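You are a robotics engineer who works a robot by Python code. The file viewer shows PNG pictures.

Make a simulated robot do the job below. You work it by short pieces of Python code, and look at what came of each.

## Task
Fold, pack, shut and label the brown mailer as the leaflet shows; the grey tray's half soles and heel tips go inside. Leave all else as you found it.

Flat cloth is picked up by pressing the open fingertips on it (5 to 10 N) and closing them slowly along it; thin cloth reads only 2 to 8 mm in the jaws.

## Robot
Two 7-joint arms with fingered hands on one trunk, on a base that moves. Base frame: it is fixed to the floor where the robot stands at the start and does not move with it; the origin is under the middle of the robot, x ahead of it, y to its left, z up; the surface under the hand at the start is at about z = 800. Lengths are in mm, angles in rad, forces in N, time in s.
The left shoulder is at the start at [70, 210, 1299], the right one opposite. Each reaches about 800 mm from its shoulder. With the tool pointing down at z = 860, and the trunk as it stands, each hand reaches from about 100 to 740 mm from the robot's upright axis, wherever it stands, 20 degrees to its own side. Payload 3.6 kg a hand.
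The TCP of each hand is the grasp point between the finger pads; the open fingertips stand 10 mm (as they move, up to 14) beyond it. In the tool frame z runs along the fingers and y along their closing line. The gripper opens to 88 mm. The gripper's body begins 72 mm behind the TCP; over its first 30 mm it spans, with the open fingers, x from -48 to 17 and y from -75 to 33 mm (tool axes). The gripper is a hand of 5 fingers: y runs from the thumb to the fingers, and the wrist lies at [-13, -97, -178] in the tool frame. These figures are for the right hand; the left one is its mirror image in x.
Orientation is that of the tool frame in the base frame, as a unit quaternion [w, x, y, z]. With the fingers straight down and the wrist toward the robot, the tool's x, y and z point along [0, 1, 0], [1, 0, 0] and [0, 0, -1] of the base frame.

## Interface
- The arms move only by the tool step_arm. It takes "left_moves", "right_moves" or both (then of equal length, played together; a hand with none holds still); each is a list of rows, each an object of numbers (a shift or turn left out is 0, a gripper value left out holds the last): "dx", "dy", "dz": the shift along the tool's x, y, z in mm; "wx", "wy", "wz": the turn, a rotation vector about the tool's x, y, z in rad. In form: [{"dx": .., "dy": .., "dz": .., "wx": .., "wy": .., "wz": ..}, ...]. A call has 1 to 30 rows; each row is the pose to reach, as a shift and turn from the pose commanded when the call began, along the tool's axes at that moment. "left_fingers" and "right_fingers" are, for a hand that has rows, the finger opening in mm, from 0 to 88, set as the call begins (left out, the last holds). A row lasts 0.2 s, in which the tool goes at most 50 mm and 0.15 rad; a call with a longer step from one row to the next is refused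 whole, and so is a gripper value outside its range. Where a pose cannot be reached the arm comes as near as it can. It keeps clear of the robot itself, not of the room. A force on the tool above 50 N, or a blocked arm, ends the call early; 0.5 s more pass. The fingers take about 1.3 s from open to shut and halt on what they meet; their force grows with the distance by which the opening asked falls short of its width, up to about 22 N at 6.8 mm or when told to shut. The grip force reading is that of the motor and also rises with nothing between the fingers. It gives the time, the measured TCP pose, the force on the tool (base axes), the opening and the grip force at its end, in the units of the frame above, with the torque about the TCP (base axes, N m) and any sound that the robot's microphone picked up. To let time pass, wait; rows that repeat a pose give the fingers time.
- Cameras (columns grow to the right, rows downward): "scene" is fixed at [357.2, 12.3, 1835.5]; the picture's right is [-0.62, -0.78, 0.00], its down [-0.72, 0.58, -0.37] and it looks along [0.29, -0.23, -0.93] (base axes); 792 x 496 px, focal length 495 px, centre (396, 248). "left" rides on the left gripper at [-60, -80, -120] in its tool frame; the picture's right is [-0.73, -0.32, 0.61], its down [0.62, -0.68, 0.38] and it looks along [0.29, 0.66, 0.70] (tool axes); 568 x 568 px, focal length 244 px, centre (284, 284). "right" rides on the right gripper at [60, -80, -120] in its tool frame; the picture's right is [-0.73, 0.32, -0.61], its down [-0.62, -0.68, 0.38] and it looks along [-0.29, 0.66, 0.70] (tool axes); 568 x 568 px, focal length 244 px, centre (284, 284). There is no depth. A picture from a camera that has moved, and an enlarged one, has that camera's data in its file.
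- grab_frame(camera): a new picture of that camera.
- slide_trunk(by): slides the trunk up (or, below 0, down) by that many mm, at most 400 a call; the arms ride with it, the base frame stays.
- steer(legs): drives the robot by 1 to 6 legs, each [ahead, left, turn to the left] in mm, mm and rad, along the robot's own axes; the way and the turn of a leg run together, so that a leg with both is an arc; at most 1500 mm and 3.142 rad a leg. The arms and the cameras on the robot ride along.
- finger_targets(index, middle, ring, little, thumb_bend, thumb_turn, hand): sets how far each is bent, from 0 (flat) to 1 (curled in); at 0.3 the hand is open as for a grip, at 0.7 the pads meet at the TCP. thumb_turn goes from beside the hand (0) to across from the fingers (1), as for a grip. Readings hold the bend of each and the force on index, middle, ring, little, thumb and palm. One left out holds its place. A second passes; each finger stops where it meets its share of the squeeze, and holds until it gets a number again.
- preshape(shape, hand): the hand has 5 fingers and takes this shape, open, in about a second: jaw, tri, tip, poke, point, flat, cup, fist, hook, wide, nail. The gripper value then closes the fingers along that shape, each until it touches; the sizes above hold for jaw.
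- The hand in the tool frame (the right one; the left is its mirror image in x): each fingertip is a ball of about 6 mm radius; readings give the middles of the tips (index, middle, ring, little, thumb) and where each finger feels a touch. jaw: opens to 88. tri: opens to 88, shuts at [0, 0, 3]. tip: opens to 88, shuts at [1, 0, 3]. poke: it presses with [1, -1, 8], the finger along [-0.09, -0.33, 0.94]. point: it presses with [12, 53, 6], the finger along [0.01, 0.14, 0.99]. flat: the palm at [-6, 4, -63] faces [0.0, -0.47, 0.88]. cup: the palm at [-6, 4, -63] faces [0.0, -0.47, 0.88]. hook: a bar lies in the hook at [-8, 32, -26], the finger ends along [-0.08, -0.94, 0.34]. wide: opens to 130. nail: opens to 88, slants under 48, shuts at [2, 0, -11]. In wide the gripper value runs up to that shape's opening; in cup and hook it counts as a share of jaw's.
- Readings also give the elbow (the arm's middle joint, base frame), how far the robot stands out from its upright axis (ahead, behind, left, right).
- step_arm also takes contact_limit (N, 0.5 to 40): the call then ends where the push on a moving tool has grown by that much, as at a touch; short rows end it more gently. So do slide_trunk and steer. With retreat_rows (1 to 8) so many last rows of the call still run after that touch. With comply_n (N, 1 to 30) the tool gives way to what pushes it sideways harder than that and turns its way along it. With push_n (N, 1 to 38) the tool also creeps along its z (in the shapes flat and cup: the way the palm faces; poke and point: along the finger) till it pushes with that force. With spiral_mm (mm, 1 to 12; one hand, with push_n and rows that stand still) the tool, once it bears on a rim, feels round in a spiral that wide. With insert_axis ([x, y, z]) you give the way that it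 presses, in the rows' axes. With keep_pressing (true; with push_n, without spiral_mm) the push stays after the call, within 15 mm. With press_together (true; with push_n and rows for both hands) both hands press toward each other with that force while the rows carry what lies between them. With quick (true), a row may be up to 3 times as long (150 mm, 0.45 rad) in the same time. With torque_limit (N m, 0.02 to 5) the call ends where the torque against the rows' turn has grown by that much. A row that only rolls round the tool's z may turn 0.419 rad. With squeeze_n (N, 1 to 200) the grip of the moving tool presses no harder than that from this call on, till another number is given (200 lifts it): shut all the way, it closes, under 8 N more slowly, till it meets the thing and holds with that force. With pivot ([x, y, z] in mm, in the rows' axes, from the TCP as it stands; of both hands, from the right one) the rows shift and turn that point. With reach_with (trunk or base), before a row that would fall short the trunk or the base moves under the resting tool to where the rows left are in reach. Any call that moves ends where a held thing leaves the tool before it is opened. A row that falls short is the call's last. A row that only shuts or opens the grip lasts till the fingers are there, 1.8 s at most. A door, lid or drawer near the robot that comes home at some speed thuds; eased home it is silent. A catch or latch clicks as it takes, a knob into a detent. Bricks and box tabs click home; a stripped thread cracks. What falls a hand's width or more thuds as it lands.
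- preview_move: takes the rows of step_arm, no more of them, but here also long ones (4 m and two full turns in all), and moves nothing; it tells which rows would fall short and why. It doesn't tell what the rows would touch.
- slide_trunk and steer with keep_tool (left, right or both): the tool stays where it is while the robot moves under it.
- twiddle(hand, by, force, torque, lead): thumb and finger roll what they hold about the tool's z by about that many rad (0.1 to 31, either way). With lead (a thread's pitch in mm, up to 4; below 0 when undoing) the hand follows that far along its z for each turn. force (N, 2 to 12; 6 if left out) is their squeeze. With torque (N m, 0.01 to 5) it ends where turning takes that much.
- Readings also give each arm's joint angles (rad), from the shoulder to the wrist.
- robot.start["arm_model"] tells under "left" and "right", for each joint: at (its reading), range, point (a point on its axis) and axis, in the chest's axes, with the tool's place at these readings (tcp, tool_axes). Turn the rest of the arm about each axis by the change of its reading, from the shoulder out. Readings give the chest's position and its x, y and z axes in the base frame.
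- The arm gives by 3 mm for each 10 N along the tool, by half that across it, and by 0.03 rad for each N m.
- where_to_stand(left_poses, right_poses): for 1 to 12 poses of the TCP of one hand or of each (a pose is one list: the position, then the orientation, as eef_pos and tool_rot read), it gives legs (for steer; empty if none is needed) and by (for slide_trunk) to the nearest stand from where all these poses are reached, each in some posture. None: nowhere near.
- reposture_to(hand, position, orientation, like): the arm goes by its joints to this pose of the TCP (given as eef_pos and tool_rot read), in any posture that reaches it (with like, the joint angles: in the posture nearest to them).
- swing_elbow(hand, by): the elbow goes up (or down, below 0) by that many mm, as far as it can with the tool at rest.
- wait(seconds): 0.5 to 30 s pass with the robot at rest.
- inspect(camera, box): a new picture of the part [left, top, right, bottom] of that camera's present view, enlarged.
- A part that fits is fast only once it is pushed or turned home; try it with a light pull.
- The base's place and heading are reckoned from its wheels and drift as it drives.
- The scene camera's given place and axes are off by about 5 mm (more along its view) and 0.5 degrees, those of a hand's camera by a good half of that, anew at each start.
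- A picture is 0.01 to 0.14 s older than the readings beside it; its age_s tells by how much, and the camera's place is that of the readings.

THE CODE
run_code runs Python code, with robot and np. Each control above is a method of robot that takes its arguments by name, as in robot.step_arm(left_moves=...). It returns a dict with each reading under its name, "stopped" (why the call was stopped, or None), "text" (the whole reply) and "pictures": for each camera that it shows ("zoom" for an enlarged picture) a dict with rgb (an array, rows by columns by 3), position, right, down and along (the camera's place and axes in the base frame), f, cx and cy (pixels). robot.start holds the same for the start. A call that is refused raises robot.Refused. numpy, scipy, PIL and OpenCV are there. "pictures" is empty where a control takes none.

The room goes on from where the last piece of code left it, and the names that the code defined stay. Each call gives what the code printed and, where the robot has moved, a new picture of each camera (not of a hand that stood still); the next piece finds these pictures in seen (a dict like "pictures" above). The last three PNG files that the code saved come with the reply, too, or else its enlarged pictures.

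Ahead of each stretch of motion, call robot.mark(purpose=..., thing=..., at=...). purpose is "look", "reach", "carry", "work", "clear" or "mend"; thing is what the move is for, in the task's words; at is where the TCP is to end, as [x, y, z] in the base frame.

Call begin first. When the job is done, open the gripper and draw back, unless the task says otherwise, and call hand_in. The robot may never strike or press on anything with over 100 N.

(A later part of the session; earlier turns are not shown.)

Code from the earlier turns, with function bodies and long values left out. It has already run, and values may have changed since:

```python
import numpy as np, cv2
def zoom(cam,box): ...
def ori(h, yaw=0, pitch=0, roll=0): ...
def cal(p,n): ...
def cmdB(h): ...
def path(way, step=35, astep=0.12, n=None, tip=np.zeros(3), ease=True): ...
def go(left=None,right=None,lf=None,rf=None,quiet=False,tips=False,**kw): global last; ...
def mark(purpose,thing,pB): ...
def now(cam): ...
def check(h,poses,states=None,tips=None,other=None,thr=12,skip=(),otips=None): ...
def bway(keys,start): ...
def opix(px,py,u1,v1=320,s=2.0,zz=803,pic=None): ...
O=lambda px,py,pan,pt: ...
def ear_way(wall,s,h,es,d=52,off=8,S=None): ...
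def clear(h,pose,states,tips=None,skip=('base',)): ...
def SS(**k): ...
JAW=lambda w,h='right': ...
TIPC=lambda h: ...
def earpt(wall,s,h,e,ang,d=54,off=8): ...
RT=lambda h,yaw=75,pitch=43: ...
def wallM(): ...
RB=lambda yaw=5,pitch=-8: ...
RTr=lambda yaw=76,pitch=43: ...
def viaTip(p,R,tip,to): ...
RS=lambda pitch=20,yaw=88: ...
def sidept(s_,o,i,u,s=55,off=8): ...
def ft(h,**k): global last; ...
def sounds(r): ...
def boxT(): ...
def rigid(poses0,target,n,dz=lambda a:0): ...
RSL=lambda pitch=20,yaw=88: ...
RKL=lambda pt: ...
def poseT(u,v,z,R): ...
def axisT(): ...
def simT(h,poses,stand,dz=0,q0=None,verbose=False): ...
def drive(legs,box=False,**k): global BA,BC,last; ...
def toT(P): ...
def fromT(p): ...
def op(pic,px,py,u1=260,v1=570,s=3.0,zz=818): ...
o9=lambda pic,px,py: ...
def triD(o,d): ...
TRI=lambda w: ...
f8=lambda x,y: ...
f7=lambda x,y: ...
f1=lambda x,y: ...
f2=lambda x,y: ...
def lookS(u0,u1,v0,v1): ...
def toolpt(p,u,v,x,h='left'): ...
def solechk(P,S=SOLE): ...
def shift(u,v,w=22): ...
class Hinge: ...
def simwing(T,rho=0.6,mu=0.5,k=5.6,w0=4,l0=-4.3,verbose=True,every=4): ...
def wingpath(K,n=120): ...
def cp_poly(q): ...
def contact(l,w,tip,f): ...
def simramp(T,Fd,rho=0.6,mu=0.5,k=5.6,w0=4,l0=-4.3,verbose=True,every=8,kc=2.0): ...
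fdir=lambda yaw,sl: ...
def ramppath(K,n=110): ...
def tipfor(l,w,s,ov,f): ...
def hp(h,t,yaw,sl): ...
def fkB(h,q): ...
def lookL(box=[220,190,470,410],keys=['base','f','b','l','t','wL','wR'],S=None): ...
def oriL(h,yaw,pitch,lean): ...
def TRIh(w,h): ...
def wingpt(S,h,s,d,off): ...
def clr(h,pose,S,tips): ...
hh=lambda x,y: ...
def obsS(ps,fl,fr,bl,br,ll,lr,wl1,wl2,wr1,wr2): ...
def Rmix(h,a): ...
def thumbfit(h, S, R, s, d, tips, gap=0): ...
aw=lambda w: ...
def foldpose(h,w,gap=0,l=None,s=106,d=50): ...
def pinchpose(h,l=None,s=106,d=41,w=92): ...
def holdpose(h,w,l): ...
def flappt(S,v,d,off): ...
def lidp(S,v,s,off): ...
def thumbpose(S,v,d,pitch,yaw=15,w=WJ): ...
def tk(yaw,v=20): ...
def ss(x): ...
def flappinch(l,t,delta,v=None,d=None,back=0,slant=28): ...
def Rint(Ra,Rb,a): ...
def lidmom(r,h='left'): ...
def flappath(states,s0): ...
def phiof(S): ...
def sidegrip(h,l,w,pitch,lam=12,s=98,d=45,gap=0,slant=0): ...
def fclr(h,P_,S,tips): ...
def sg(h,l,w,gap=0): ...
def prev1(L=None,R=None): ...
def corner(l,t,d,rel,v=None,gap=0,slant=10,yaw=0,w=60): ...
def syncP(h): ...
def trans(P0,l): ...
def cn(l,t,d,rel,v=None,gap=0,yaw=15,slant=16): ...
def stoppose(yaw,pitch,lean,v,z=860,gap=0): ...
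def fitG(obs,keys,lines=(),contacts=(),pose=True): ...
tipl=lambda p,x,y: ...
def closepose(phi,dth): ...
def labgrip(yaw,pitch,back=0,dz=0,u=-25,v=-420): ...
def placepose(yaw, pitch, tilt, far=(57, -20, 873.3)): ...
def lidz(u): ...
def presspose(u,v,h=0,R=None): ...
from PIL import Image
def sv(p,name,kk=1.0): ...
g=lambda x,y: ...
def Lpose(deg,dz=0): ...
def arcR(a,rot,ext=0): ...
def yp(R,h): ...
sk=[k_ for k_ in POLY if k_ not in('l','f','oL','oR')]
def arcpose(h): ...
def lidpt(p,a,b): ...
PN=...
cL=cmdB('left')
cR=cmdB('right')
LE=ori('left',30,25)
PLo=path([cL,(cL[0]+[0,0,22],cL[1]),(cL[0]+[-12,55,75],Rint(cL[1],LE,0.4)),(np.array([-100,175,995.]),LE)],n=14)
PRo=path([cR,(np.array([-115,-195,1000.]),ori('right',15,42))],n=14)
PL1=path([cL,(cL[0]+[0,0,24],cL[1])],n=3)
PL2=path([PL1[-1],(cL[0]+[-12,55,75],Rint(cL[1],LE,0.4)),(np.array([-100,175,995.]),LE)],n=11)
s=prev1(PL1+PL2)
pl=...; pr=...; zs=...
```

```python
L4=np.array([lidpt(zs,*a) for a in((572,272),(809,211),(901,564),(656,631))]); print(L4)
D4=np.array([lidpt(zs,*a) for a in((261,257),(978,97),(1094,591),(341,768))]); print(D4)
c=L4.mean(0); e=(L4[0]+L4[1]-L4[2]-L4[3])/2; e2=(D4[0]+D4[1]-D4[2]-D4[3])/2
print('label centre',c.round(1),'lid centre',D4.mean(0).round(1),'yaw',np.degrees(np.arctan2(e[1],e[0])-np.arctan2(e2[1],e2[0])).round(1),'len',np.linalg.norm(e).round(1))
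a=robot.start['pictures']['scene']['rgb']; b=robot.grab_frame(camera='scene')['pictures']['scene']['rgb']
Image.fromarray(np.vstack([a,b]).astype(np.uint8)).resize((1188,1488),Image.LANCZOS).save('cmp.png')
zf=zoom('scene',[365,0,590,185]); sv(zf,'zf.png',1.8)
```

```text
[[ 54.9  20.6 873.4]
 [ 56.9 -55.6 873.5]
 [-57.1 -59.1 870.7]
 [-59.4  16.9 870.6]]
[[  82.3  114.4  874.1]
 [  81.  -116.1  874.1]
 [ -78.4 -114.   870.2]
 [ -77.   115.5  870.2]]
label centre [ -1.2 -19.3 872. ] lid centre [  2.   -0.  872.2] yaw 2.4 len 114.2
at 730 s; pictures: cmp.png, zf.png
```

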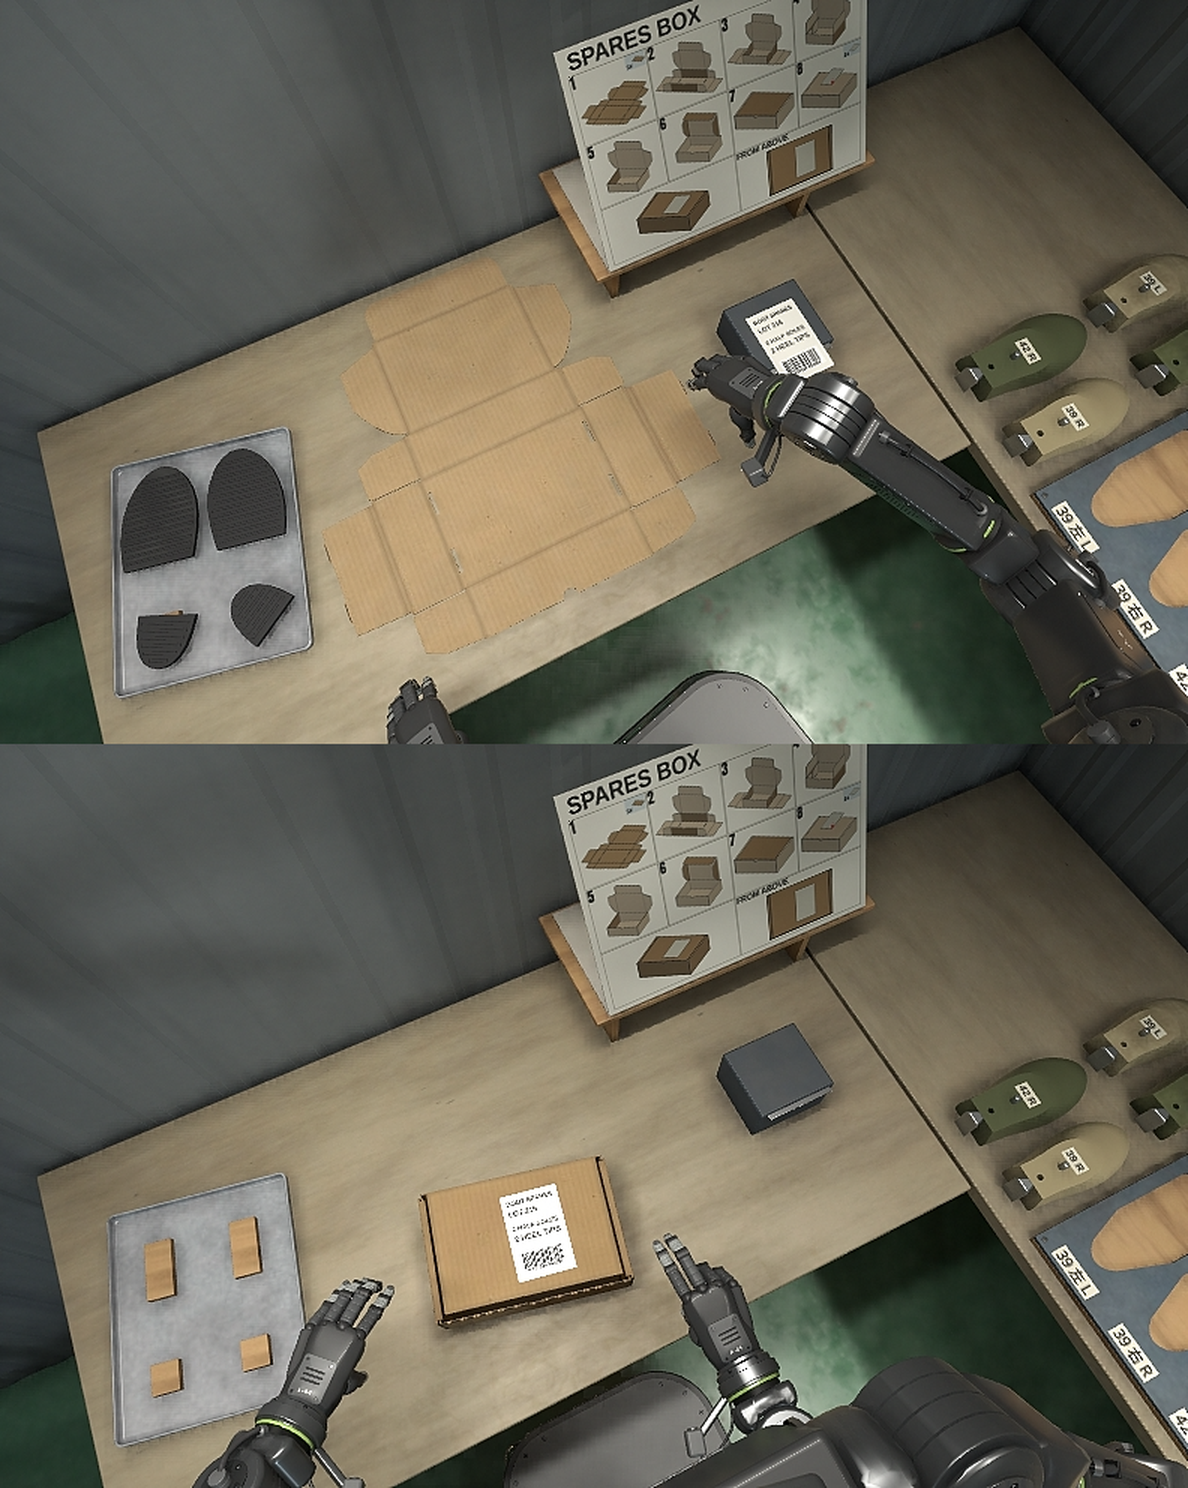

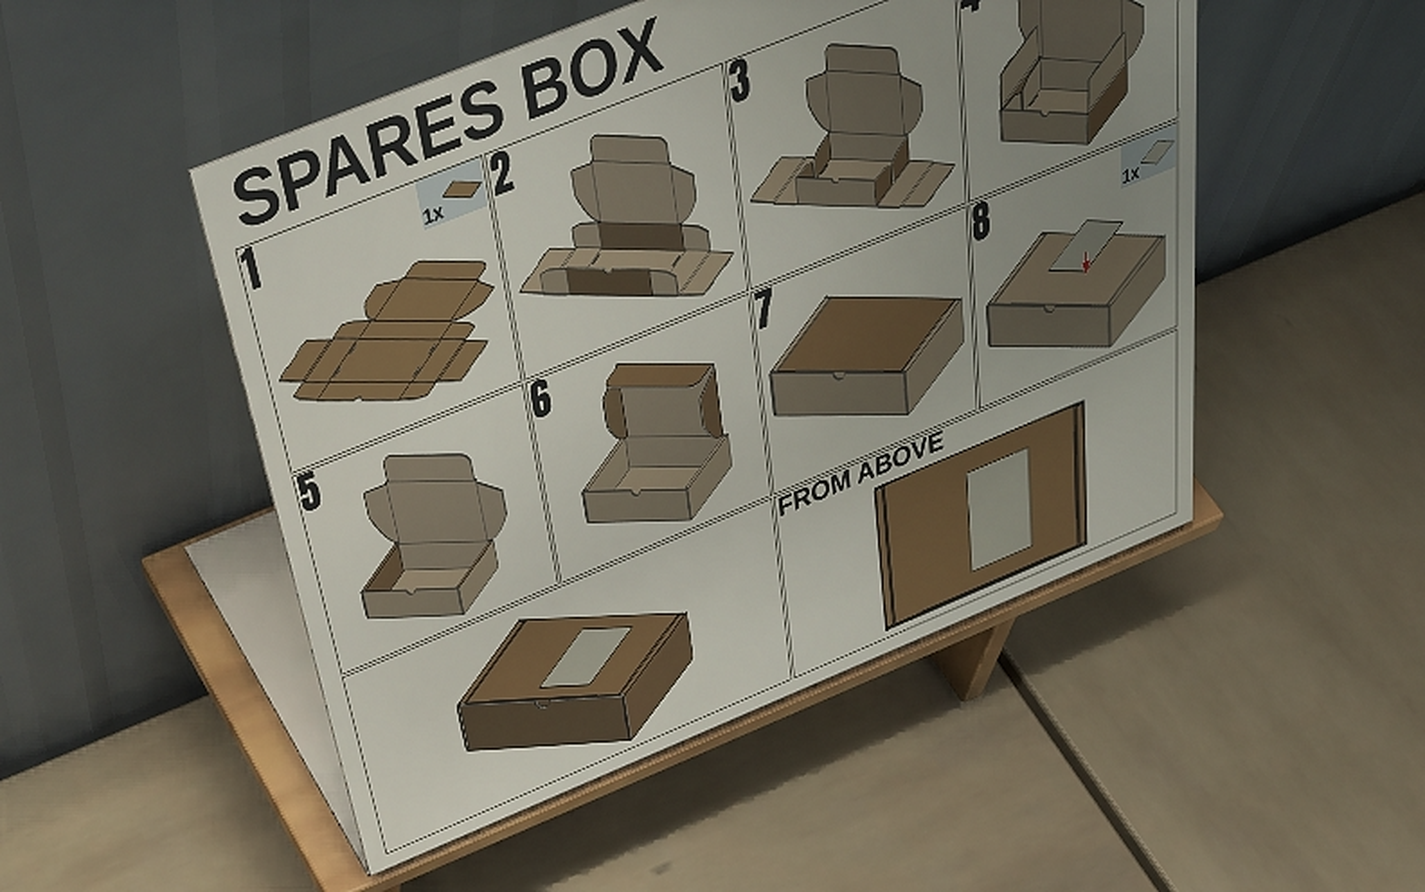

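Request:
hand_in()

```text
Handed in.
```

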